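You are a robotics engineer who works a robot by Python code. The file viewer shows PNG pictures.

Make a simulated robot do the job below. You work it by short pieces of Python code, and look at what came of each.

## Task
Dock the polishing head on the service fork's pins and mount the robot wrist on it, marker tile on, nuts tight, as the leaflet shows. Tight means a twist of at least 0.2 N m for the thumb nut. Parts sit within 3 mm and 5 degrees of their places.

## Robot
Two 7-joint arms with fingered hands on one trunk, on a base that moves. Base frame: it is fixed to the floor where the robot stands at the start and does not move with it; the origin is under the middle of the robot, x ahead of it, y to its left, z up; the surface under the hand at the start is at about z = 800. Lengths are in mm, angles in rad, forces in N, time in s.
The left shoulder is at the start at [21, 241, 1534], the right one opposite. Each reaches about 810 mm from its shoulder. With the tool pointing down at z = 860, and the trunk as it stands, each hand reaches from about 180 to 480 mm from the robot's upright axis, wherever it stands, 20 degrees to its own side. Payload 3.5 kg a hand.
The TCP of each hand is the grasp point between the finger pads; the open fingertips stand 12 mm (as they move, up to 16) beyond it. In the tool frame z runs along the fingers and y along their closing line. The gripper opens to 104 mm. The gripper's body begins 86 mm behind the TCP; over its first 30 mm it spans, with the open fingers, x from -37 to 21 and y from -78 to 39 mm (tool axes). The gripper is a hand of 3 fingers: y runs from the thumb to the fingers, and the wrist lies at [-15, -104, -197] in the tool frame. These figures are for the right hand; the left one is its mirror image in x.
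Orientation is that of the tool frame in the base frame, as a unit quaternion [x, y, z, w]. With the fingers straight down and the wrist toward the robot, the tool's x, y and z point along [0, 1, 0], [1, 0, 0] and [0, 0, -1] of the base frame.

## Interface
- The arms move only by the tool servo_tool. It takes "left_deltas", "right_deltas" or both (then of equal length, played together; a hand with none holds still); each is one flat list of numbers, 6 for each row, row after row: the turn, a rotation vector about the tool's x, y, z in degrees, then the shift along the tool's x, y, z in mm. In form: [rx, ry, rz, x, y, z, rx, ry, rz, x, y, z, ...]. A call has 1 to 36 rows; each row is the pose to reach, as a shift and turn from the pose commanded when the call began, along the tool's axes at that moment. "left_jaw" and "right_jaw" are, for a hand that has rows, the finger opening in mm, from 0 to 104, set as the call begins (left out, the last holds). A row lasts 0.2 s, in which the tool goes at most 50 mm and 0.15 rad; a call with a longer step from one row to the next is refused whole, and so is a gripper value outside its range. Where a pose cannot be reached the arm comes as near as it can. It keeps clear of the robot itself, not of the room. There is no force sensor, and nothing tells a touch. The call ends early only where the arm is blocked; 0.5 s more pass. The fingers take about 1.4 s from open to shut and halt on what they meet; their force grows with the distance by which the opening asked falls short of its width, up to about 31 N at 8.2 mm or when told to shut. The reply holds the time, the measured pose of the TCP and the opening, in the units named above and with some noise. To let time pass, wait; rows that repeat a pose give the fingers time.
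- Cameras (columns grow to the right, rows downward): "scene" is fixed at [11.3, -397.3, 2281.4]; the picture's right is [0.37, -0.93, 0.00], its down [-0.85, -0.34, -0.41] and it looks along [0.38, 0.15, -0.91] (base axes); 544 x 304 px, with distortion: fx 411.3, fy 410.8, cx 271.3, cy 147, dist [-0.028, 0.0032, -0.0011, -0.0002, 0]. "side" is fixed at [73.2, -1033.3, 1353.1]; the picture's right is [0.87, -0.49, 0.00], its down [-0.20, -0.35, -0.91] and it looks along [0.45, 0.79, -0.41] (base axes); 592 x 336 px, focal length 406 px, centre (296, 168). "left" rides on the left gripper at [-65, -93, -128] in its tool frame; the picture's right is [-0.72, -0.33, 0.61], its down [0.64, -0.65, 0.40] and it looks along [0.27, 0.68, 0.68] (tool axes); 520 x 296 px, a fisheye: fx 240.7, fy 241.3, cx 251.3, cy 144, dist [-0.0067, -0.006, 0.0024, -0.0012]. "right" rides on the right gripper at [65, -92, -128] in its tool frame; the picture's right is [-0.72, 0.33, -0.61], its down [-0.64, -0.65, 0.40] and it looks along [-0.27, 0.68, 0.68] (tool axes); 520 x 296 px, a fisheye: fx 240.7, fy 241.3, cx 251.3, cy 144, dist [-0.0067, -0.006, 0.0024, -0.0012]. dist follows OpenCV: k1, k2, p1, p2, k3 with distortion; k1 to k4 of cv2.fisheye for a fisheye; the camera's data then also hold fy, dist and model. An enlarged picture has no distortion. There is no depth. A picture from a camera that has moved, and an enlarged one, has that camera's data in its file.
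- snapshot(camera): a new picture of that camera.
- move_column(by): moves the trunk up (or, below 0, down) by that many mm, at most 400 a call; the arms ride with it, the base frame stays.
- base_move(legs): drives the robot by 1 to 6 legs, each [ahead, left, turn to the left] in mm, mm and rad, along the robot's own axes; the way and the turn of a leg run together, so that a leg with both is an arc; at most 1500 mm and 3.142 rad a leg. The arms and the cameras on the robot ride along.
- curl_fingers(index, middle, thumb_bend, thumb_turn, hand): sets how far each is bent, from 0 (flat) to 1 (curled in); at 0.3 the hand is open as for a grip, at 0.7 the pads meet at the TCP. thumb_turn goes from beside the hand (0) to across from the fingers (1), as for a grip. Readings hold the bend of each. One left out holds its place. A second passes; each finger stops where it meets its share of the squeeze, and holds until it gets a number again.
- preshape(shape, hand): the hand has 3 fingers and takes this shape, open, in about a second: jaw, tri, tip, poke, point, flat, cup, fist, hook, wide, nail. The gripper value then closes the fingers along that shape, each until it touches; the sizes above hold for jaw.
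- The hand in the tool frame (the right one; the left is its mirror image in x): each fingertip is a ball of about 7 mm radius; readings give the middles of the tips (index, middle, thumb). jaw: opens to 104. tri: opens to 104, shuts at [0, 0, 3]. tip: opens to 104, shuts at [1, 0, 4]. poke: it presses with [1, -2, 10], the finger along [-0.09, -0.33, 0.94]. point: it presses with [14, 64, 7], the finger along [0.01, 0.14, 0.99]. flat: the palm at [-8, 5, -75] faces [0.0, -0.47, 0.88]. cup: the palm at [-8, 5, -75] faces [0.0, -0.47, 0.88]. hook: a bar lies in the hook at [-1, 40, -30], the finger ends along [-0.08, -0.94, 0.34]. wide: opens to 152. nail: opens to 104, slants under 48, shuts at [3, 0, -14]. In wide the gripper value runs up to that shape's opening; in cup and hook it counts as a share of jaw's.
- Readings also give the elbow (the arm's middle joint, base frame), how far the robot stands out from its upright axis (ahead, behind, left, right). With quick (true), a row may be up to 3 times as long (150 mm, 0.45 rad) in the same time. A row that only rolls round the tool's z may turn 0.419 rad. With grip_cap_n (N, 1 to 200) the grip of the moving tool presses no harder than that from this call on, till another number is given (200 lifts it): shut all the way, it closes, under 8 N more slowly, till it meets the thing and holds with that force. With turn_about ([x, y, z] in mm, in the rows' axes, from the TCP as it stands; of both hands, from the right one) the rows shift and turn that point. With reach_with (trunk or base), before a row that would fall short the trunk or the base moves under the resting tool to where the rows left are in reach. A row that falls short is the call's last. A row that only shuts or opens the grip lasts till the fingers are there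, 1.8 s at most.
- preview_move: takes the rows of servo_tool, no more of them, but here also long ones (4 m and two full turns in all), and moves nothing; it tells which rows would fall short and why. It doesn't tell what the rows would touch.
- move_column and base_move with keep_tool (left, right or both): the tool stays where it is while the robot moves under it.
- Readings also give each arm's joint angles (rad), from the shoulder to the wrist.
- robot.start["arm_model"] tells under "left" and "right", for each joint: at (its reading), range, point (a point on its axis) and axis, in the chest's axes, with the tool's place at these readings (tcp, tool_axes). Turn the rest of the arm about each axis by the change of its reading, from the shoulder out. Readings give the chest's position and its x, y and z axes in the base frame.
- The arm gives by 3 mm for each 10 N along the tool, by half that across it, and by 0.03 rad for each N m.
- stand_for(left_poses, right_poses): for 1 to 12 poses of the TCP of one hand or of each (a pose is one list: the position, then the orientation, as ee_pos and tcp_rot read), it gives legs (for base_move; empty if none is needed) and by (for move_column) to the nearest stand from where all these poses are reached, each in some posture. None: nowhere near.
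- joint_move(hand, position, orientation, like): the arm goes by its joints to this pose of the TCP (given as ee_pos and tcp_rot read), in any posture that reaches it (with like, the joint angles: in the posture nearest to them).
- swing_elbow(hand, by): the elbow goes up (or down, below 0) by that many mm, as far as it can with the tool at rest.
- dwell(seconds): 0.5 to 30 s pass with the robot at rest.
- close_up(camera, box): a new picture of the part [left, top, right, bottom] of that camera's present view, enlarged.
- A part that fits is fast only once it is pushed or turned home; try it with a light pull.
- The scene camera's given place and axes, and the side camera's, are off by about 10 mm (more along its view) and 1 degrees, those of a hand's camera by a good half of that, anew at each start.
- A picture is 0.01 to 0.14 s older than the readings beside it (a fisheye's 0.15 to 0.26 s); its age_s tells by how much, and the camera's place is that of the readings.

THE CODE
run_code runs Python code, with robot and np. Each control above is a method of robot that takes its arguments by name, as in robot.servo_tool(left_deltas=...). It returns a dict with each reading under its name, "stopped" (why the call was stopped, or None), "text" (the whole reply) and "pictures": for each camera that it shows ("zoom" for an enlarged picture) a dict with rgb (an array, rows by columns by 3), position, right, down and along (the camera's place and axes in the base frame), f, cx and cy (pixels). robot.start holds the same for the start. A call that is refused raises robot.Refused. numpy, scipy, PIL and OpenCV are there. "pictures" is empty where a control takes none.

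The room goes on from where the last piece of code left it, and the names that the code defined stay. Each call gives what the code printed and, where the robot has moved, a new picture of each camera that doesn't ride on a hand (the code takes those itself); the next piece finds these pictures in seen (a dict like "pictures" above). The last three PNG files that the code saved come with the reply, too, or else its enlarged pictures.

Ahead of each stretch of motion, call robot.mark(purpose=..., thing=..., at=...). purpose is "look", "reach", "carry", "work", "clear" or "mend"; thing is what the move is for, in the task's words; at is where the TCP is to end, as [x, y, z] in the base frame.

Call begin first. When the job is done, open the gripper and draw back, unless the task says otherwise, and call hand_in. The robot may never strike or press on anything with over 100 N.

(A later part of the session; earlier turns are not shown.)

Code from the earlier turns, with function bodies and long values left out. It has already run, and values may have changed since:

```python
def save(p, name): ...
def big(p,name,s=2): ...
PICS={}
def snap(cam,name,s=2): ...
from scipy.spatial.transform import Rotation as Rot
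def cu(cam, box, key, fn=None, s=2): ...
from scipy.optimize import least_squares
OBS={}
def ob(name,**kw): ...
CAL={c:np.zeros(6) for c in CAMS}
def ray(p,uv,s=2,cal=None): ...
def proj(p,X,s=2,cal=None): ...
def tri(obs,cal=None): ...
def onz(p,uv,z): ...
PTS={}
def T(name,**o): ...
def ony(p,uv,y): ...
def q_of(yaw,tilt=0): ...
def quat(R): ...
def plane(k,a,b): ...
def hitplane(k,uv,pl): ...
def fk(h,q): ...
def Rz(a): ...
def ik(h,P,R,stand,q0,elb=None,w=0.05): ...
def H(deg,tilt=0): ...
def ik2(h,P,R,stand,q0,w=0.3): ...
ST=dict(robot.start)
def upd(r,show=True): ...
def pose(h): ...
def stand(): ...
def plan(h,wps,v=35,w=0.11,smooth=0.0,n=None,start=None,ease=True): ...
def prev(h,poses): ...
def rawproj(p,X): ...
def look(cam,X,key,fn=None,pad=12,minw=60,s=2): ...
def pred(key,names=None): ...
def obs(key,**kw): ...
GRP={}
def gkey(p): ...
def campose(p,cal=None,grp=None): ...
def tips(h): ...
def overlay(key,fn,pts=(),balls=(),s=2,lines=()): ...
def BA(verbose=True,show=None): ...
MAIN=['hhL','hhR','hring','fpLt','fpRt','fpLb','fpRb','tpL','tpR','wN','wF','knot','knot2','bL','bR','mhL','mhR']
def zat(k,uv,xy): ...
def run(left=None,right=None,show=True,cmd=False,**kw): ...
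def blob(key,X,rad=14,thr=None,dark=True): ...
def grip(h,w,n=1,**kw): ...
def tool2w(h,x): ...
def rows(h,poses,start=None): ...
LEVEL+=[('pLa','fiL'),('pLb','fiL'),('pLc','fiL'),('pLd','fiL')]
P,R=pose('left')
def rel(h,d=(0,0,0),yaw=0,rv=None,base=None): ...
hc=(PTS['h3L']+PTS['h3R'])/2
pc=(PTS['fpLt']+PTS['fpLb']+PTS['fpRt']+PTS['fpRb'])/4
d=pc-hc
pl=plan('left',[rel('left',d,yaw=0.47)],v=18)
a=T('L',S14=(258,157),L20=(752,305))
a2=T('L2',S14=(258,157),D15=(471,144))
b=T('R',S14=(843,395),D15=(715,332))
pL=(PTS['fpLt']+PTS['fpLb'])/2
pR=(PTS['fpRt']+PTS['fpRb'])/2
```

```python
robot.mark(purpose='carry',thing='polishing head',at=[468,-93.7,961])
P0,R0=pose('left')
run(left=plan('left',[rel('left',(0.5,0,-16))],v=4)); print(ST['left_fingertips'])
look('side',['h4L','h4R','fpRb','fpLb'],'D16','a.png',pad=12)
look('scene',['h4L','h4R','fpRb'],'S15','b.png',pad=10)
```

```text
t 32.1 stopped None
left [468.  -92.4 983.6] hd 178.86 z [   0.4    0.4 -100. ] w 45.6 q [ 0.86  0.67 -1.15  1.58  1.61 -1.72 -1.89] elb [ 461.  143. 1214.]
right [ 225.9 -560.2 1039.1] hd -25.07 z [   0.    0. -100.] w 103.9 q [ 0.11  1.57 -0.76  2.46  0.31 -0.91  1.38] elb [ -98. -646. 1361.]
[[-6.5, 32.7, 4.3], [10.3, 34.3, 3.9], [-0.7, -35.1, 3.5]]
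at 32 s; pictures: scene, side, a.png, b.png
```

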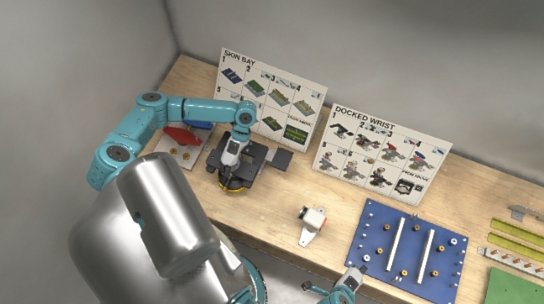

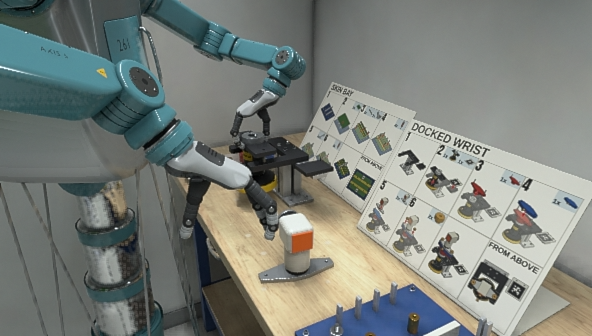

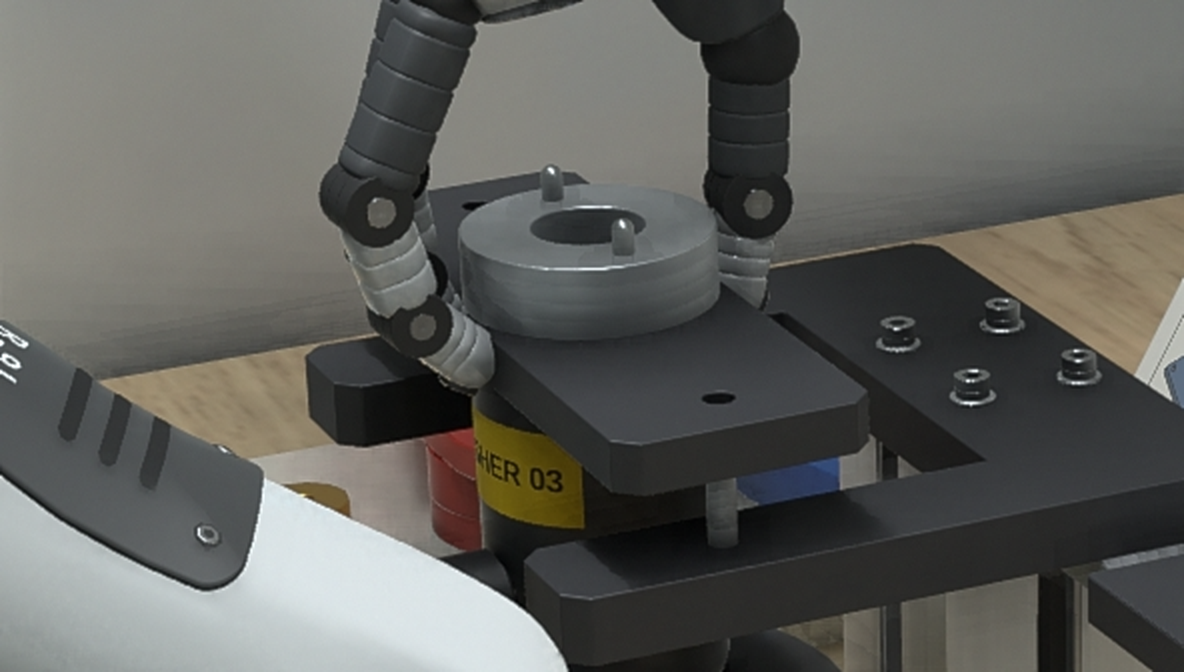

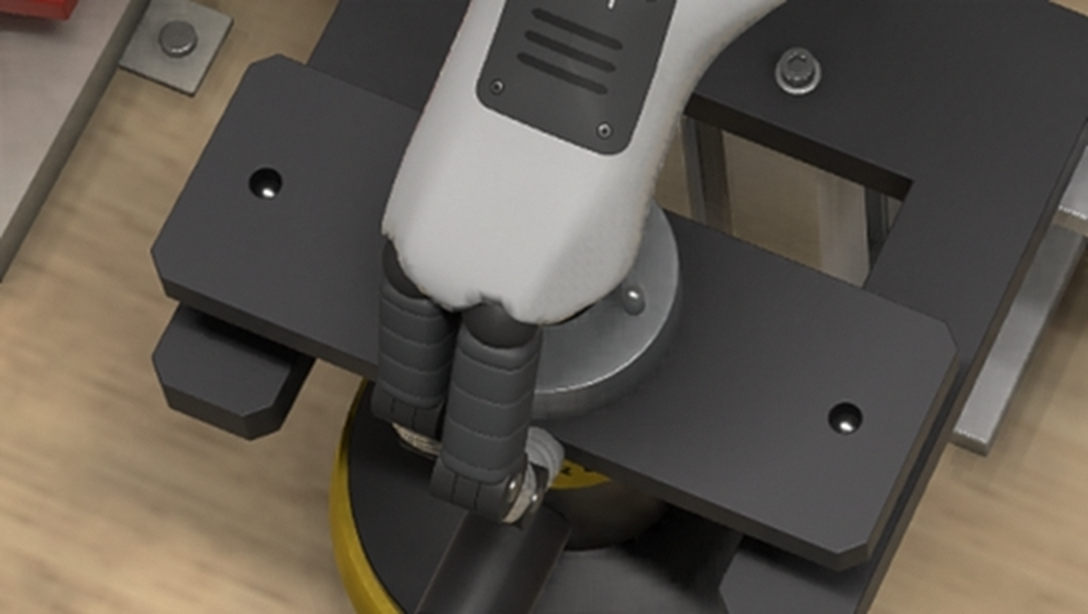

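```python
run(left=plan('left',[rel('left',(0,0,-23.5))],v=6)); print(ST['left_fingertips'])
look('side',['h4L','h4R','fpRb','fpLb'],'D17','a.png',pad=12)
look('scene',['h4L','h4R','fpRb'],'S16','b.png',pad=10)
```

```text
t 33.7 stopped None
left [466.8 -93.4 961.3] hd 178.70 z [   0.1    0.4 -100. ] w 46.1 q [ 0.83  0.64 -1.16  1.52  1.58 -1.69 -1.94] elb [ 455.  136. 1210.]
right [ 225.7 -560.2 1039.1] hd -25.07 z [   0.    0. -100.] w 103.9 q [ 0.11  1.57 -0.76  2.46  0.31 -0.91  1.38] elb [ -98. -646. 1361.]
[[-6.5, 32.7, 4.3], [10.3, 34.3, 3.9], [-0.7, -35.1, 3.5]]
at 34 s; pictures: scene, side, a.png, b.png
```

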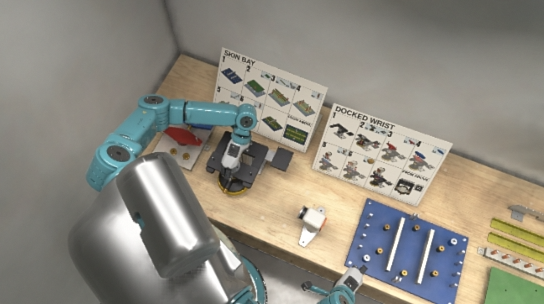

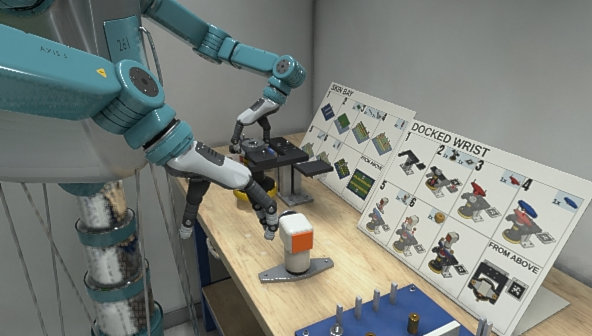

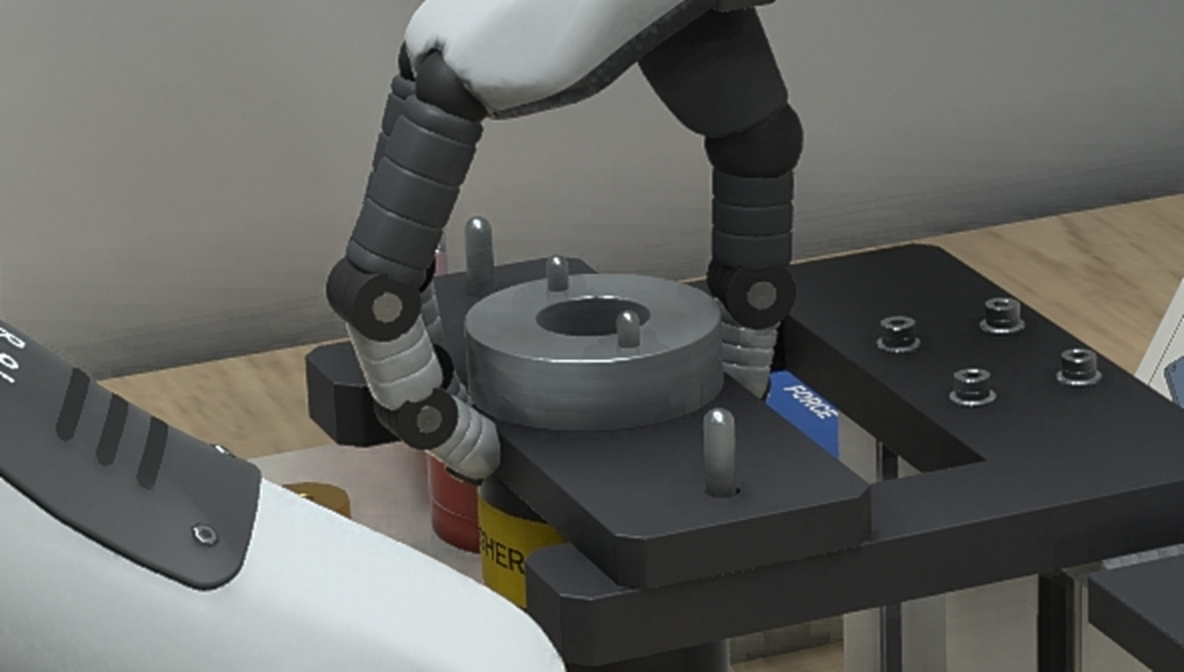

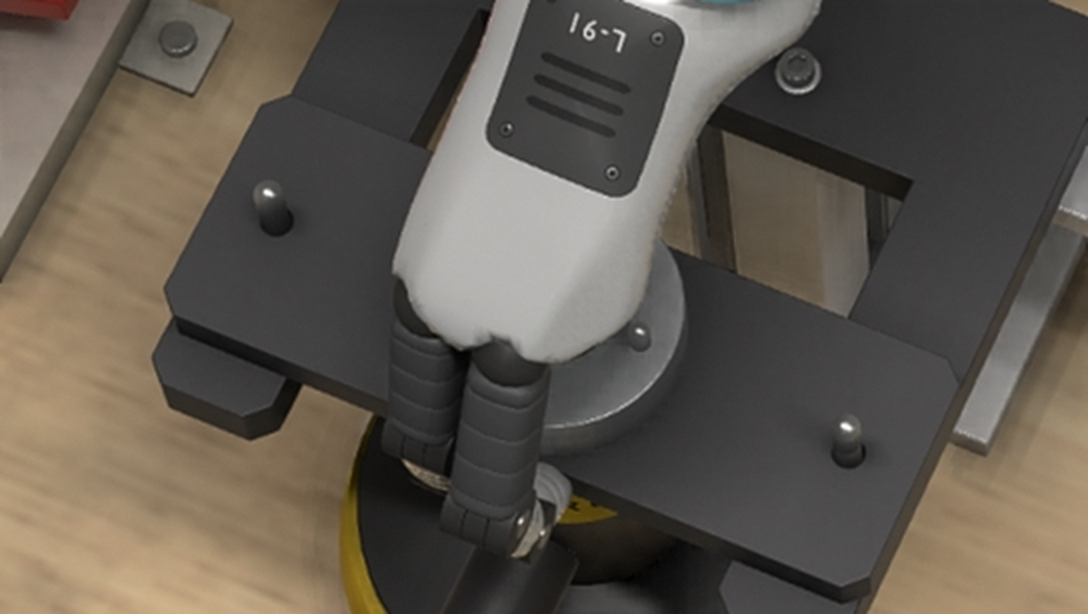

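```python
print(T('seatR',S16=(848,451),D17=(722,491)))
robot.mark(purpose='clear',thing='polishing head',at=[467,-93,1040])
grip('left',80)
print('tile',[onz('L18',uv,825.4).round(1) for uv in [(425,349),(391,356),(11,631),(10,645),(500,910),(538,911)]],[onz('L1',uv,825.4).round(1) for uv in [(440,609),(436,622),(613,513),(625,515),(843,710),(843,720),(625,826),(611,822)]])
c=onz('D1',(150,544),825.4); print(c,zat('D1',(150,560),c))
def best(h,P,R,st):
    out=None
    for q0 in ([0.1,0.4,0,2.0,0.3,-1.4,0.2],[0.6,0.9,-0.8,2.0,0.6,-1.0,0.5]):
        q,e,pts,m=ik2(h,P,R,st,np.array(q0),w=0.5)
        if e>1: m=-e/100
        if out is None or m>out[2]: out=(q,pts,m)
    return out
tasks=[((370,147,826),-1.7),((560,-243,1030),-1.7),((560,-243,952),-1.7),((555,163,852),-1.7),((467,-95,1085),-1.7),((467,-95,1012),-1.7),((646,161,830),-1.7),((415,-426,920),-9.6),((467,-95,1195),-91.7)]
for st in [(80,-210,-25,-157),(20,-180,-20,-157),(40,-170,-10,-157),(70,-200,-5,-157),(30,-130,-25,-157)]:
    st=(st[0]+10,st[1],np.radians(st[2]),st[3]); print(np.round(st,2))
    for P,hd in tasks:
        q,pts,m=best('left',P,H(hd),st); print('  ',P,q,round(m,2),pts[3].round())
```

```text
seatR [ 465.9  -166.64  961.7 ] {'S16': 0.4, 'D17': 0.5}
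[ 465.9  -166.64  961.7 ]
t 35.1 stopped None
left [468.7 -93.3 959.6] hd 178.70 z [   0.6    0.6 -100. ] w 82.6 q [ 0.83  0.64 -1.16  1.51  1.57 -1.69 -1.94] elb [ 451.  135. 1207.]
right [ 225.6 -560.2 1039.1] hd -25.07 z [  -0.1    0.2 -100. ] w 103.9 q [ 0.11  1.57 -0.76  2.46  0.31 -0.91  1.38] elb [ -98. -646. 1361.]
[[-6.6, 48.4, 3.9], [11.7, 46.5, 3.9], [0.3, -47.6, 3.2]] [0.39, 0.39, 0.39, 0.99]
tile [array([334.6, 192.7, 825.4]), array([331.6, 189.6, 825.4]), array([329.6, 109.2, 825.4]), array([332. , 106.5, 825.4]), array([418.7, 103.9, 825.4]), array([421.5, 106.5, 825.4])] [array([424.3, 185.1, 825.4]), array([420.8, 190.1, 825.4]), array([421.3, 106.4, 825.4]), array([418.4, 103.8, 825.4]), array([332.3, 106.3, 825.4]), array([329.9, 108.8, 825.4]), array([331.1, 188.9, 825.4]), array([334. , 191.8, 825.4])]
[330.43 107.64 825.4 ] [329.91 107.76 820.22]
[  90.   -210.     -0.44 -157.  ]
   (370, 147, 826) [-0.35  1.33 -1.23  1.86 -0.81 -0.94  2.53] 0.47 [ 308.  269. 1280.]
   (560, -243, 1030) [ 0.96  0.65 -1.36  1.99  0.42 -1.66  1.65] 0.35 [ 471.   55. 1234.]
   (560, -243, 952) [ 0.42  0.44 -0.87  1.81 -0.01 -1.55  1.26] 0.46 [ 375.   42. 1126.]
   (555, 163, 852) [-0.46  0.43  0.49  1.6   0.61 -0.74 -0.04] 0.7 [ 182.  166. 1125.]
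   (467, -95, 1085) [ 1.13  1.11 -1.54  2.5   0.63 -1.7   1.79] -0.34 [ 449.  173. 1309.]
   (467, -95, 1012) [-0.33  0.31 -0.16  2.5  -0.18 -1.61  0.67] 0.02 [ 186.  107. 1094.]
   (646, 161, 830) [ 0.06  1.1  -0.73  1.18  0.5  -0.28  1.03] 1.14 [ 347.  222. 1224.]
   (415, -426, 920) [ 0.65 -0.05 -1.4   1.39 -0.02 -1.6   1.61] 0.35 [ 359. -118. 1141.]
   (467, -95, 1195) [ 0.2   1.05  0.14  2.36  1.66 -1.57 -0.33] 0.16 [ 373.  214. 1238.]
[  30.   -180.     -0.35 -157.  ]
   (370, 147, 826) [-0.34  1.23 -0.87  1.83 -0.5  -0.72  2.05] 0.68 [ 205.  307. 1256.]
   (560, -243, 1030) [ 0.8   0.34 -0.99  1.61  0.23 -1.58  1.21] 0.43 [ 365.   37. 1184.]
   (560, -243, 952) [ 0.64  0.26 -0.92  1.43  0.06 -1.38  1.17] 0.62 [ 330.   25. 1148.]
   (555, 163, 852) [ 0.14  1.12 -0.81  1.41  0.35 -0.45  1.17] 1.1 [ 258.  272. 1231.]
   (467, -95, 1085) [ 1.    0.98 -1.32  2.36  0.54 -1.66  1.6 ] 0.16 [ 366.  203. 1279.]
   (467, -95, 1012) [-0.04  0.05 -0.14  2.23 -0.24 -1.59  0.39] 0.29 [ 149.   43. 1074.]
   (646, 161, 830) [ 0.33  0.51  0.11  0.79  0.59 -0.62 -0.21] 0.76 [ 288.  141. 1138.]
   (415, -426, 920) [ 0.83 -0.22 -1.47  1.    0.17 -1.35  1.57] 0.18 [ 301. -122. 1185.]
   (467, -95, 1195) [ 0.87  1.06 -0.65  2.03  1.68 -1.38 -0.44] 0.48 [ 349.  231. 1290.]
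[  50.   -170.     -0.17 -157.  ]
   (370, 147, 826) [-0.17  1.12 -0.89  1.83 -0.32 -0.68  1.67] 0.68 [ 149.  322. 1224.]
   (560, -243, 1030) [ 0.83  0.09 -1.03  1.45  0.16 -1.54  1.12] 0.47 [ 341.   26. 1182.]
   (560, -243, 952) [ 0.74  0.06 -1.08  1.26  0.08 -1.32  1.17] 0.47 [ 322.   20. 1163.]
   (555, 163, 852) [ 0.29  0.91 -0.8   1.37  0.45 -0.57  0.82] 1.15 [ 227.  272. 1190.]
   (467, -95, 1085) [ 1.07  0.73 -1.39  2.25  0.53 -1.68  1.54] 0.26 [ 356.  202. 1265.]
   (467, -95, 1012) [ 0.06  0.04 -0.37  2.13 -0.25 -1.59  0.45] 0.39 [ 156.   57. 1077.]
   (646, 161, 830) [ 0.62  0.59 -0.81  0.68  0.87 -0.43  0.17] 0.64 [ 304.  182. 1175.]
   (415, -426, 920) [ 0.82 -0.39 -1.57  0.88  0.18 -1.24  1.53] -0.11 [ 279. -110. 1194.]
   (467, -95, 1195) [ 1.    0.77 -0.76  1.93  1.59 -1.48 -0.44] 0.53 [ 348.  219. 1269.]
[  80.   -200.     -0.09 -157.  ]
   (370, 147, 826) [-0.2   1.13 -0.85  1.82 -0.32 -0.59  1.61] 0.7 [ 133.  302. 1228.]
   (560, -243, 1030) [ 0.79  0.11 -1.08  1.57  0.16 -1.57  1.11] 0.43 [ 345.   26. 1173.]
   (560, -243, 952) [ 0.67  0.08 -1.09  1.39  0.04 -1.36  1.12] 0.48 [ 318.   19. 1148.]
   (555, 163, 852) [ 0.31  0.91 -0.82  1.37  0.52 -0.53  0.7 ] 1.15 [ 221.  255. 1190.]
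   (467, -95, 1085) [ 1.05  0.74 -1.39  2.32  0.51 -1.67  1.5 ] 0.19 [ 347.  202. 1260.]
   (467, -95, 1012) [-0.    0.04 -0.38  2.2  -0.22 -1.58  0.38] 0.32 [ 146.   38. 1075.]
   (646, 161, 830) [ 0.62  0.57 -0.8   0.69  0.93 -0.44  0.05] 0.66 [ 303.  168. 1173.]
   (415, -426, 920) [ 0.73 -0.39 -1.57  1.    0.08 -1.33  1.49] -0.02 [ 286. -119. 1176.]
   (467, -95, 1195) [ 0.96  0.74 -0.72  1.98  1.6  -1.53 -0.46] 0.48 [ 342.  209. 1259.]
[  40.   -130.     -0.44 -157.  ]
   (370, 147, 826) [-0.56  1.09 -0.65  1.93 -0.5  -0.85  1.93] 0.59 [ 213.  342. 1234.]
   (560, -243, 1030) [ 0.87  0.33 -1.1   1.58  0.27 -1.62  1.36] 0.39 [ 403.   49. 1199.]
   (560, -243, 952) [ 0.65  0.22 -0.93  1.4   0.02 -1.44  1.25] 0.57 [ 355.   36. 1149.]
   (555, 163, 852) [-0.07  1.12 -0.66  1.58  0.16 -0.59  1.38] 0.94 [ 283.  314. 1229.]
   (467, -95, 1085) [ 1.26  0.9  -1.63  2.37  0.61 -1.71  1.87] 0.15 [ 433.  193. 1311.]
   (467, -95, 1012) [-0.05  0.02 -0.23  2.24 -0.36 -1.63  0.51] 0.28 [ 171.   75. 1074.]
   (646, 161, 830) [ 0.33  0.93 -0.83  1.08  0.53 -0.44  0.92] 1.04 [ 330.  252. 1195.]
   (415, -426, 920) [ 0.88 -0.35 -1.49  0.74  0.22 -1.28  1.61] 0.05 [ 298. -128. 1204.]
   (467, -95, 1195) [ 0.68  0.87 -0.36  2.12  1.49 -1.58 -0.27] 0.39 [ 388.  220. 1236.]
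at 35 s; pictures: scene, side
```

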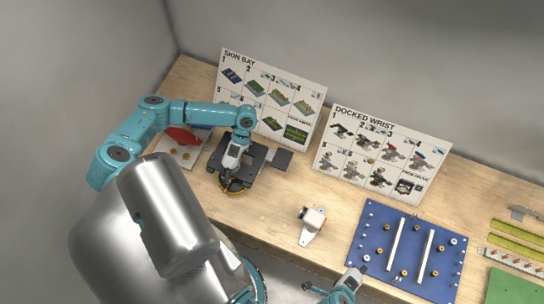

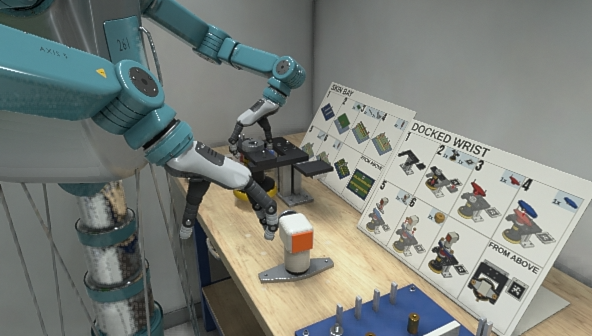

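```python
robot.mark(purpose='clear',thing='polishing head',at=[467,-93,1045])
run(left=plan('left',[rel('left',(0,0,85))],v=28))
robot.mark(purpose='reach',thing='marker tile',at=[376.6,148,826])
r=upd(robot.base_move(legs=[[-30,-78,np.radians(5)]])); print(ST['chest position'],ST['robot x, y, heading'])
wp=[((440,-30,1050),H(-125)),((430,70,1000),H(-55)),((378,146,900),H(-1.8))]
pl=plan('left',wp,v=35,w=0.145,smooth=1.2); print(len(pl)); r=prev('left',pl)
q=np.array(ST['left_joint angles'])
for P,R in pl[::2]:
    q,e,pts,m=ik2('left',P,R,stand(),q); print(P.round(),q,round(m,2),pts[3].round())
```

```text
t 36.8 stopped None
left [ 468.7  -94.8 1044.3] hd 178.70 z [   0.4    0.4 -100. ] w 82.3 q [ 0.95  0.71 -1.11  1.7   1.72 -1.8  -1.77] elb [ 470.  151. 1237.]
right [ 225.6 -560.2 1039.1] hd -25.07 z [  -0.1    0.2 -100. ] w 103.9 q [ 0.11  1.57 -0.76  2.46  0.31 -0.91  1.38] elb [ -98. -646. 1361.]
t 38.4 stopped None
left [ 406.2 -118.4 1043.2] hd -176.19 z [   0.5    0.6 -100. ] w 82.3 q [ 0.95  0.71 -1.11  1.7   1.72 -1.8  -1.77] elb [ 386.  124. 1238.]
right [ 204.8 -605.  1039.2] hd -19.95 z [  -0.    -0.3 -100. ] w 103.9 q [ 0.11  1.57 -0.76  2.46  0.31 -0.91  1.38] elb [-110. -719. 1360.]
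[35.7, -193.7, 1378.7] [25.3, -187.9, -0.352]
23
every row is in reach
left fingertips at the last pose, as now bent (base frame): [[425.0, 137.0, 897.0], [426.0, 154.0, 897.0], [331.0, 146.0, 898.0]]
[ 408. -114. 1044.] [ 1.17  0.8  -1.47  1.71  1.89 -1.57 -1.81] 0.44 [ 405.  136. 1291.]
[ 417.  -90. 1045.] [ 1.14  0.93 -1.44  1.75  1.93 -1.46 -1.7 ] 0.55 [ 389.  173. 1298.]
[ 428.  -61. 1047.] [ 1.11  1.09 -1.42  1.79  1.96 -1.32 -1.58] 0.68 [ 365.  213. 1309.]
[ 436.  -33. 1047.] [ 1.07  1.24 -1.41  1.84  1.99 -1.16 -1.46] 0.67 [ 336.  246. 1323.]
[ 438.   -8. 1039.] [ 1.01  1.38 -1.43  1.91  2.   -0.96 -1.32] 0.6 [ 306.  273. 1337.]
[ 435.   16. 1027.] [ 0.96  1.51 -1.48  1.98  1.97 -0.72 -1.16] 0.53 [ 278.  292. 1353.]
[ 433.   39. 1015.] [ 0.9   1.61 -1.53  2.05  1.87 -0.49 -0.92] 0.47 [ 255.  304. 1368.]
[ 429.   63. 1001.] [ 0.86  1.68 -1.61  2.1   1.52 -0.27 -0.42] 0.41 [ 238.  311. 1380.]
[418.  87. 977.] [ 1.25  1.72 -2.12  2.14  0.51 -0.24  0.69] 0.37 [ 218.  317. 1371.]
[402. 110. 947.] [ 1.05  1.67 -2.12  2.14 -0.32 -0.43  1.71] 0.37 [ 229.  314. 1369.]
[386. 134. 916.] [ 0.88  1.58 -2.12  2.11 -0.48 -0.7   2.12] 0.4 [ 248.  306. 1353.]
[378. 146. 900.] [ 0.81  1.52 -2.12  2.09 -0.48 -0.83  2.26] 0.43 [ 257.  301. 1341.]
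at 38 s; pictures: scene, side
```

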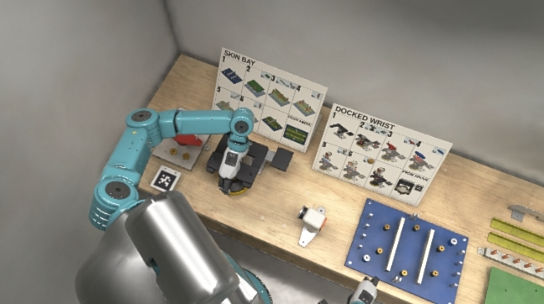

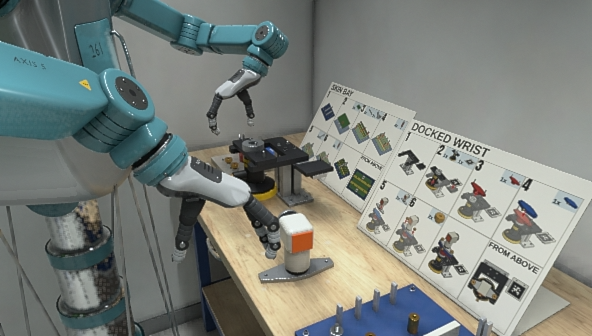

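```python
wp=[((440,-30,1055),H(-115)),((425,85,1020),H(-35)),((376.6,148,870),H(-1.8))]
pl=plan('left',wp,v=35,w=0.145,smooth=1.2); print(len(pl)); r=prev('left',pl)
assert 'every row' in r['text']
robot.mark(purpose='reach',thing='marker tile',at=[376.6,148,826])
run(left=pl,left_jaw=104); print(ST['left_fingertips'])
look('left',['mFL','mFR','mNL','mNR','mhL','mhR'],'L21',pad=14); overlay('L21','a.png',pts=['mFL','mFR','mNL','mNR','mhL','mhR']); pred('L21',['mFL','mFR','mNL','mNR','mhL','mhR'])
look('side',['h4L','h4R','fpRb','fpLb'],'D18','b.png',pad=12)
look('scene',['h4L','h4R','fpRb'],'S17','c.png',pad=10)
```

```text
24
every row is in reach
left fingertips at the last pose, as now bent (base frame): [[424.0, 139.0, 867.0], [425.0, 156.0, 867.0], [329.0, 148.0, 868.0]]
t 43.5 stopped None
left [377.2 145.3 871.6] hd -2.11 z [   0.4   -0.1 -100. ] w 96.0 q [ 0.85  1.43 -2.19  1.99 -0.54 -0.85  2.37] elb [ 272.  289. 1318.]
right [ 204.4 -607.  1038.9] hd -19.95 z [   0.    0. -100.] w 103.9 q [ 0.12  1.59 -0.76  2.47  0.32 -0.91  1.38] elb [-114. -716. 1361.]
[[-5.7, 59.2, 3.3], [10.8, 58.8, 4.3], [0.3, -59.8, 2.0]]
L21 f 743.2 {'mFL': (163, 376), 'mFR': (515, 98), 'mNL': (338, 851), 'mNR': (811, 538), 'mhL': (193, 279), 'mhR': (421, 93)}
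at 45 s; pictures: scene, side, a.png, b.png, c.png
```

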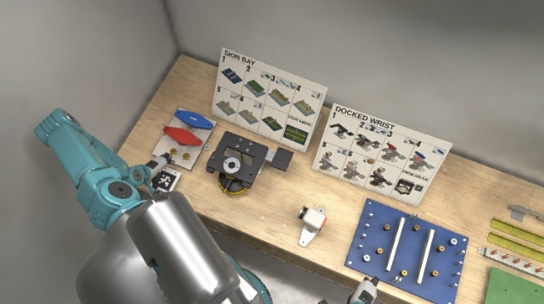

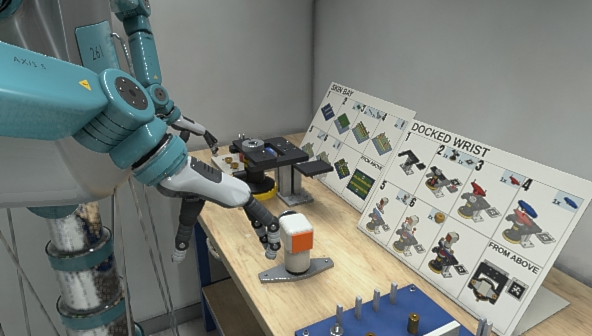

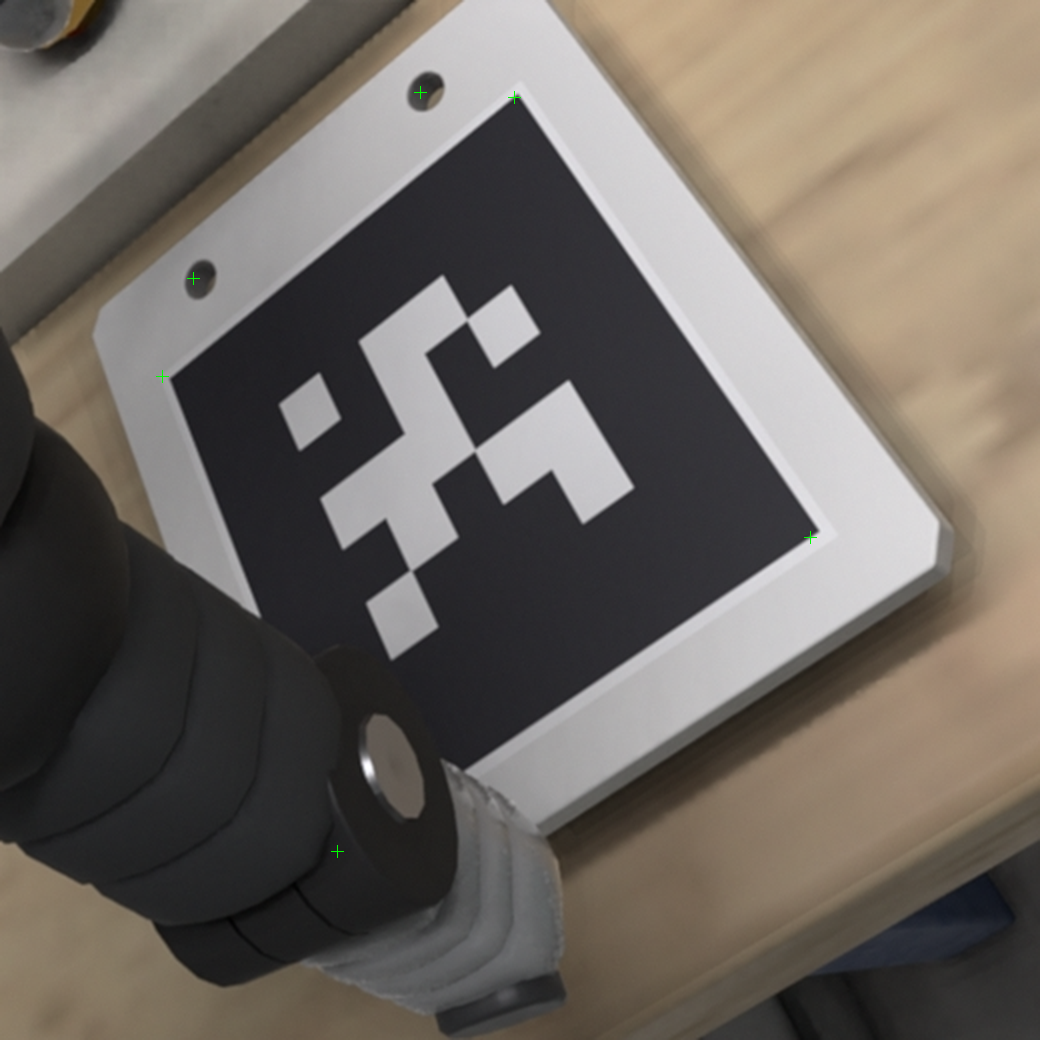

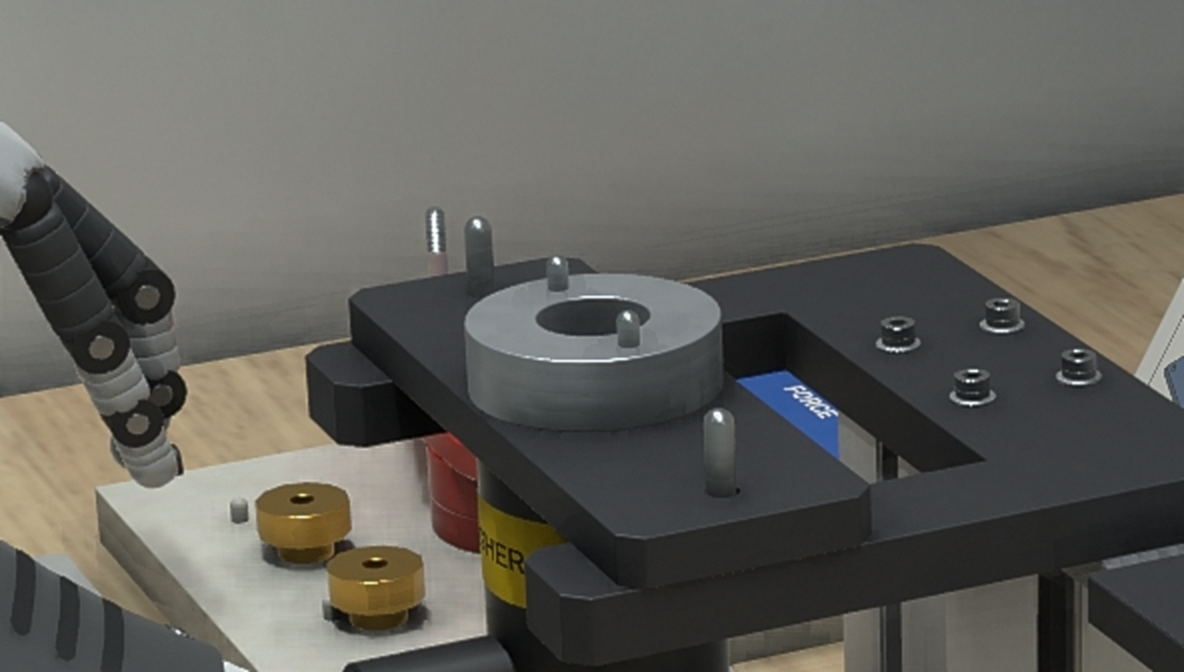

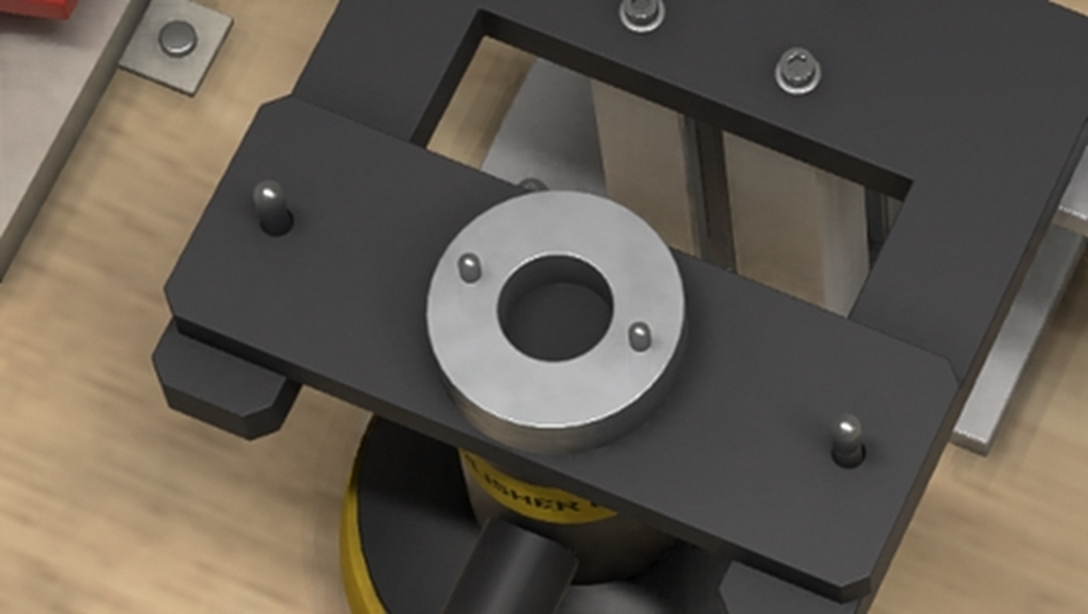

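```python
obs('L21',mFL=(170,379),mFR=(519,94),mNR=(820,531),mhL=(200,279),mhR=(426,91))
obs('D18',ring=(593,316),rpL=(557,257),rpR=(628,312)); obs('S17',ring=(556,308),rpL=(468,260),rpR=(639,330))
LEVEL+=[('rpL','rpR')]
BA(show=['mhL','mhR','tpL','tpR','ring','rpL','rpR'],verbose=False)
ST['left_ee_pos']=ST['left_ee_pos']
run(left=plan('left',[((376.3,147.3,827),H(-1.8))],v=14))
grip('left',0,grip_cap_n=14)
look('left',['mFL','mFR','mNL','mNR','mhL','mhR'],'L22',pad=20); overlay('L22','a.png',pts=['mFL','mFR','mNL','mNR','mhL','mhR'],balls=[(t,7) for t in tips('left')])
```

```text
mhL [415.3  169.13 825.24] sd [0.46 0.49 0.67] {}
mhR [413.98 124.97 825.34] sd [0.45 0.45 0.65] {}
fpRt [ 465.33 -167.07  980.75] sd [0.38 0.44 0.57] {'L5': 5.1}
tpL [ 601.87 -222.43  956.42] sd [0.48 0.51 0.61] {}
tpR [ 600.51 -266.55  956.48] sd [0.5  0.55 0.61] {}
k_li [ 742.96  209.1  1022.67] sd [0.6  0.57 0.64] {'L8': 6.8}
pLa [428.58 -12.72 950.39] sd [0.38 0.4  0.59] {'S8': 10.0}
pLb [433.79  -8.06 950.4 ] sd [0.37 0.39 0.59] {'S8': 6.2}
pLc [427.99 -33.38 950.41] sd [0.38 0.39 0.59] {'S8': 5.5}
ring [467.67 -95.69 979.  ] sd [0.45 0.55 0.67] {}
rpL [468.35 -74.51 986.61] sd [0.44 0.53 0.62] {}
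rpR [ 467.05 -116.76  986.64] sd [0.45 0.54 0.62] {}
t 48.2 stopped None
left [376.2 149.3 826.9] hd -1.62 z [  -0.1    0.1 -100. ] w 96.0 q [ 0.76  1.29 -2.17  1.82 -0.57 -0.86  2.5 ] elb [ 290.  273. 1285.]
right [ 204.3 -607.1 1038.9] hd -19.95 z [   0.    0. -100.] w 103.9 q [ 0.12  1.59 -0.76  2.47  0.32 -0.91  1.38] elb [-114. -716. 1361.]
t 49.1 stopped None
left [376.2 149.5 826.9] hd -1.62 z [  -0.1    0.1 -100. ] w 86.5 q [ 0.76  1.29 -2.17  1.82 -0.57 -0.86  2.5 ] elb [ 290.  273. 1285.]
right [ 204.3 -607.  1038.9] hd -19.95 z [   0.    0. -100.] w 103.9 q [ 0.12  1.59 -0.76  2.47  0.32 -0.91  1.38] elb [-114. -716. 1361.]
[[-5.4, 50.5, 4.1], [10.6, 51.5, 3.9], [-0.6, -50.8, 2.8]] [0.36, 0.35, 0.38, 0.98]
at 49 s; pictures: scene, side, a.png
```

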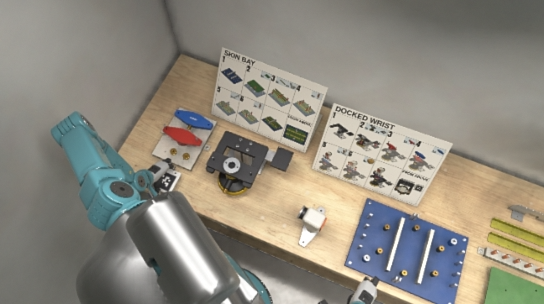

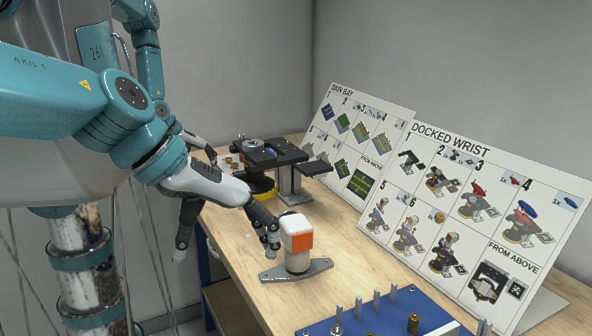

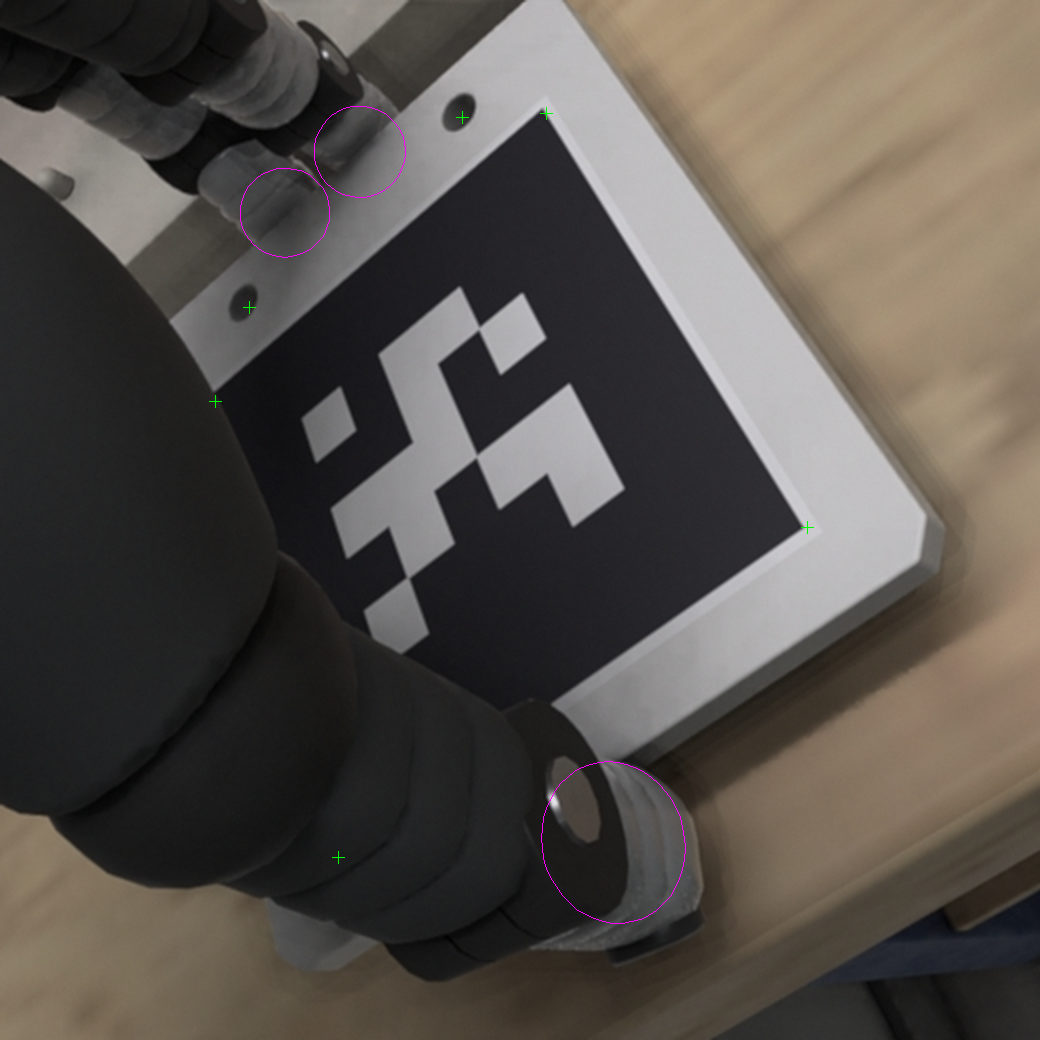

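```python
wp=[((378,149,900),H(-1.7)),((425,110,1035),H(-1.7)),((545,-205,1035),H(-1.7)),((562.7,-242.2,1000),H(-1.7)),((562.7,-242.2,972),H(-1.7))]
pl=plan('left',wp,v=32,smooth=0.7); print(len(pl)); r=prev('left',pl)
assert 'every row' in r['text']
robot.mark(purpose='carry',thing='marker tile',at=[562.7,-242.2,953])
run(left=pl); print(ST['left_fingertips'])
hl=tool2w('left',(21,38.5,1.6)); hr=tool2w('left',(-23,38.5,1.6))
look('left',[hl,hr,tool2w('left',(-36,-38,1.6)),'tpR'],'L23','a.png',pad=20)
look('side',[hl,hr,'shNL','shNR','shFR'],'D19','b.png',pad=12)
look('scene',[hl,hr,'shNL','shNR','shFR'],'S18','c.png',pad=10)
```

```text
23
every row is in reach
left fingertips at the last pose, as now bent (base frame): [[614.0, -250.0, 966.0], [616.0, -233.0, 966.0], [512.0, -241.0, 968.0]]
t 54.2 stopped None
left [ 562.3 -240.8  969.7] hd -1.62 z [  -0.4    0.1 -100. ] w 86.3 q [ 1.13  0.45 -1.6   1.52  0.48 -1.3   1.62] elb [ 408.   38. 1245.]
right [ 204.4 -607.1 1038.9] hd -19.95 z [   0.    0. -100.] w 103.9 q [ 0.11  1.57 -0.76  2.46  0.31 -0.91  1.38] elb [-111. -717. 1362.]
[[-5.4, 50.5, 4.1], [10.6, 51.5, 3.9], [-1.0, -50.3, 2.8]]
at 54 s; pictures: scene, side, a.png, b.png, c.png
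```

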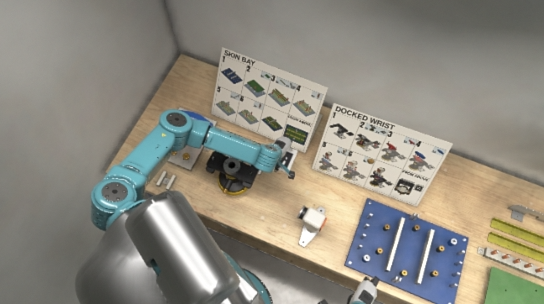

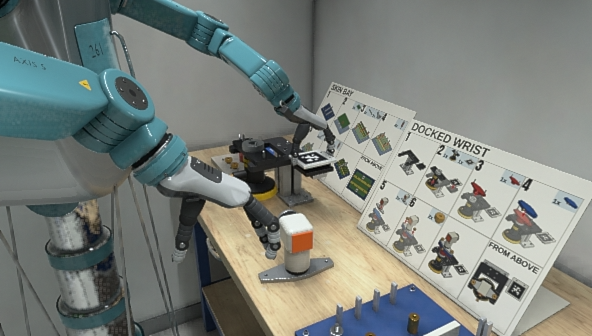

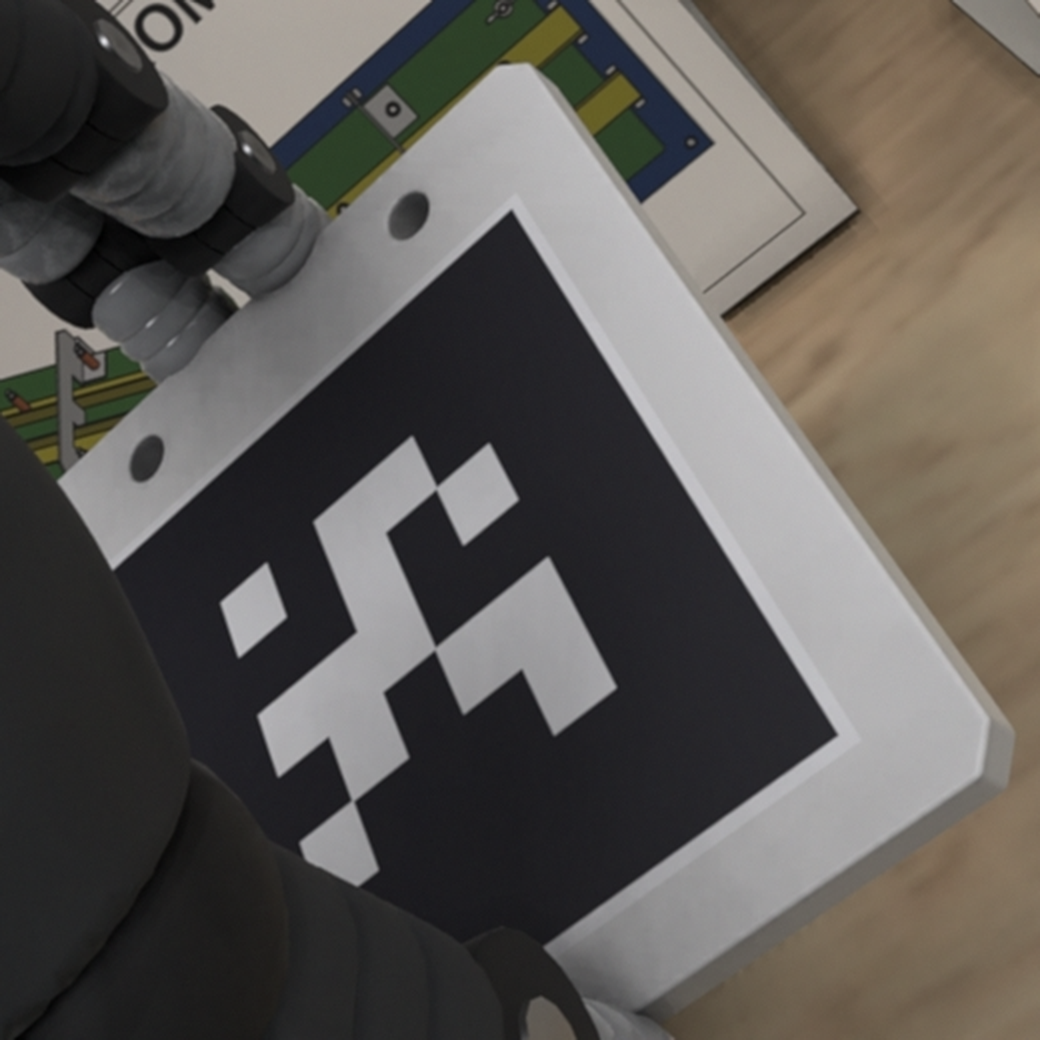

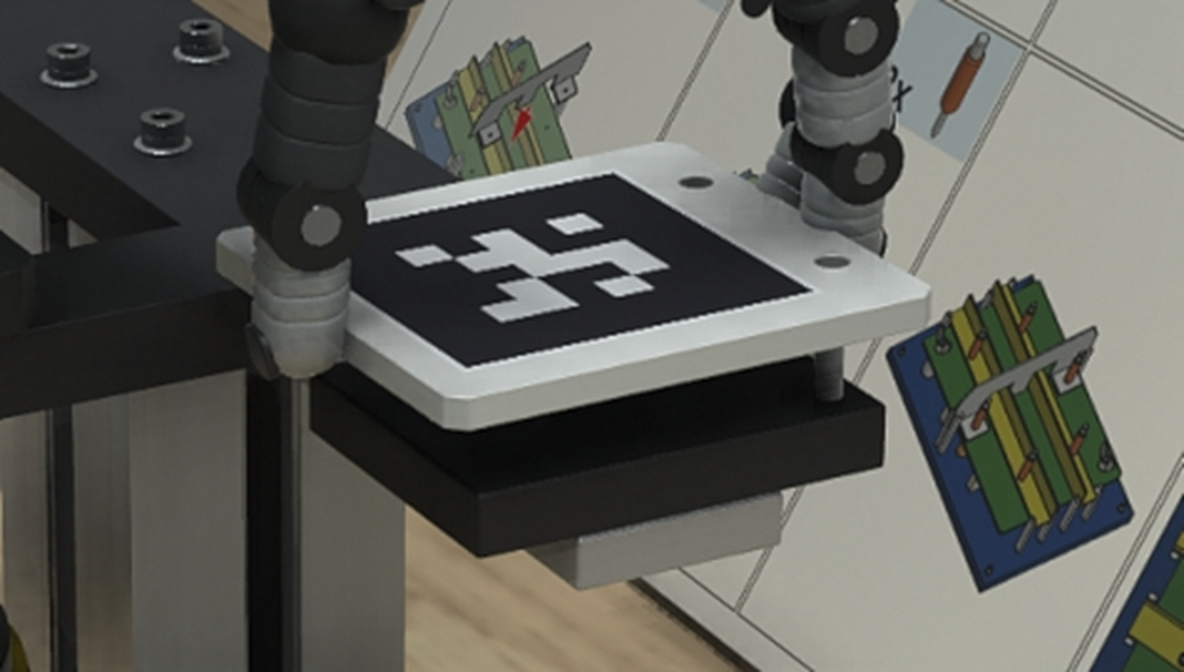

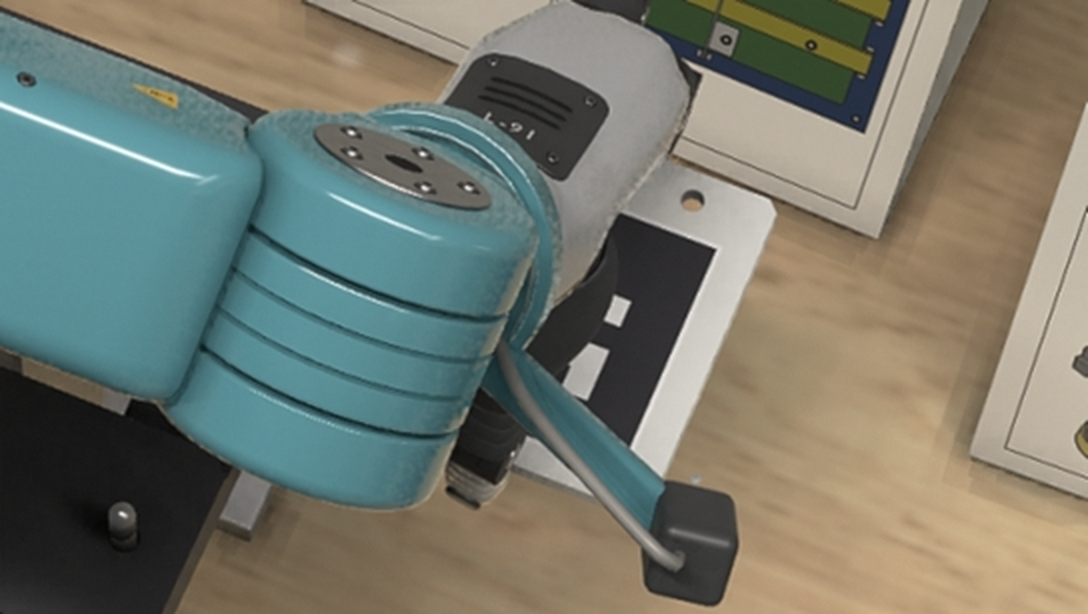

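```python
def fitrigid(model,ob_,P0,R0,verbose=True,prior=None):
    # model: name->local xyz ; ob_: key->{name:uv}
    def f(x):
        R=Rot.from_rotvec(x[:3]).as_matrix()@R0; r=[]
        for k,d in ob_.items():
            p=PICS[k]; o,Rc=campose(p)
            for n,uv in d.items():
                X=P0+x[3:]+R@np.array(model[n],float); depth=((X-o)@Rc)[2]
                mm=0.5 if p['cam'] in('left','right') else 0.15
                r.extend((proj(k,X)-uv)/np.hypot(1.2,mm*2*p['f']/depth))
        if prior: r.extend(x[:2]/np.radians(prior))
        return np.array(r)
    s=least_squares(f,np.zeros(6),x_scale=[.01]*3+[1]*3)
    R=Rot.from_rotvec(s.x[:3]).as_matrix()@R0; P=P0+s.x[3:]
    if verbose: print('P',P,'yaw %.2f'%np.degrees(np.arctan2(R[1,0],R[0,0])),'up',np.degrees(R[:2,2]),'res',np.abs(s.fun).max().round(1))
    return P,R
c0=(PTS['mhL']+PTS['mhR'])/2; Rm=Rz(np.radians(-1.71))
TILE={n:Rm.T@(PTS[n]-c0) for n in ['mhL','mhR','mFL','mFR','mNL','mNR']}; print(TILE)
Pt,Rt=fitrigid(TILE,{'D19':dict(mhL=(696,182),mhR=(832,261),mFL=(613,172),mFR=(812,290),mNR=(468,368)),'S18':dict(mhR=(693,200),mFR=(717,249)),'L23':dict(mhL=(147,459),mhR=(409,215),mFR=(513,209),mNR=(838,735))},np.array([601,-244.5,968.]),Rm)
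for n,m in (('mhL','tpL'),('mhR','tpR')): print(PTS[m]-(Pt+Rt@TILE[n]))
print(proj('D19',PTS['tpR']),proj('D19',PTS['tpR']-[0,0,10.3]))
```

```text
{'mhL': array([ 0.  , 22.09, -0.05]), 'mhR': array([ -0.  , -22.09,   0.05]), 'mFL': array([-10.4 ,  32.58,   0.31]), 'mFR': array([-10.45, -32.76,   0.24]), 'mNL': array([-75.79,  32.56,   0.25]), 'mNR': array([-75.64, -33.03,   0.42])}
P [ 601.33 -244.94  970.53] yaw -1.72 up [-0.78  1.6 ] res 2.8
[ -0.14   0.45 -13.45]
[ -0.14   0.46 -14.7 ]
[827.9  339.32] [825.84 395.6 ]
at 54 s; pictures: none, as the robot has not moved
```

```python
robot.mark(purpose='carry',thing='marker tile',at=[562.2,-240.4,950])
run(left=plan('left',[rel('left',(-0.1,0.45,-6),rv=(1.2,0.3,0)),rel('left',(-0.1,0.45,-19.8),rv=(1.2,0.3,0))],v=4)); print(ST['left_fingertips'])
look('left',[hl,hr,tool2w('left',(-36,-38,1.6)),'tpR'],'L24','a.png',pad=20)
look('side',[hl,hr,'shNL','shNR','shFR'],'D20','b.png',pad=12)
```

```text
t 55.8 stopped None
left [ 563.4 -242.1  952.2] hd -1.45 z [  -1.2    2.1 -100. ] w 86.3 q [ 1.1   0.42 -1.61  1.45  0.47 -1.28  1.61] elb [ 407.   30. 1241.]
right [ 203.9 -606.8 1039.1] hd -19.95 z [  -0.2   -0.1 -100. ] w 103.9 q [ 0.11  1.57 -0.76  2.46  0.31 -0.91  1.38] elb [-111. -717. 1362.]
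[[-5.7, 51.1, 3.9], [11.1, 51.4, 3.9], [0.0, -50.8, 3.9]]
at 56 s; pictures: scene, side, a.png, b.png
```

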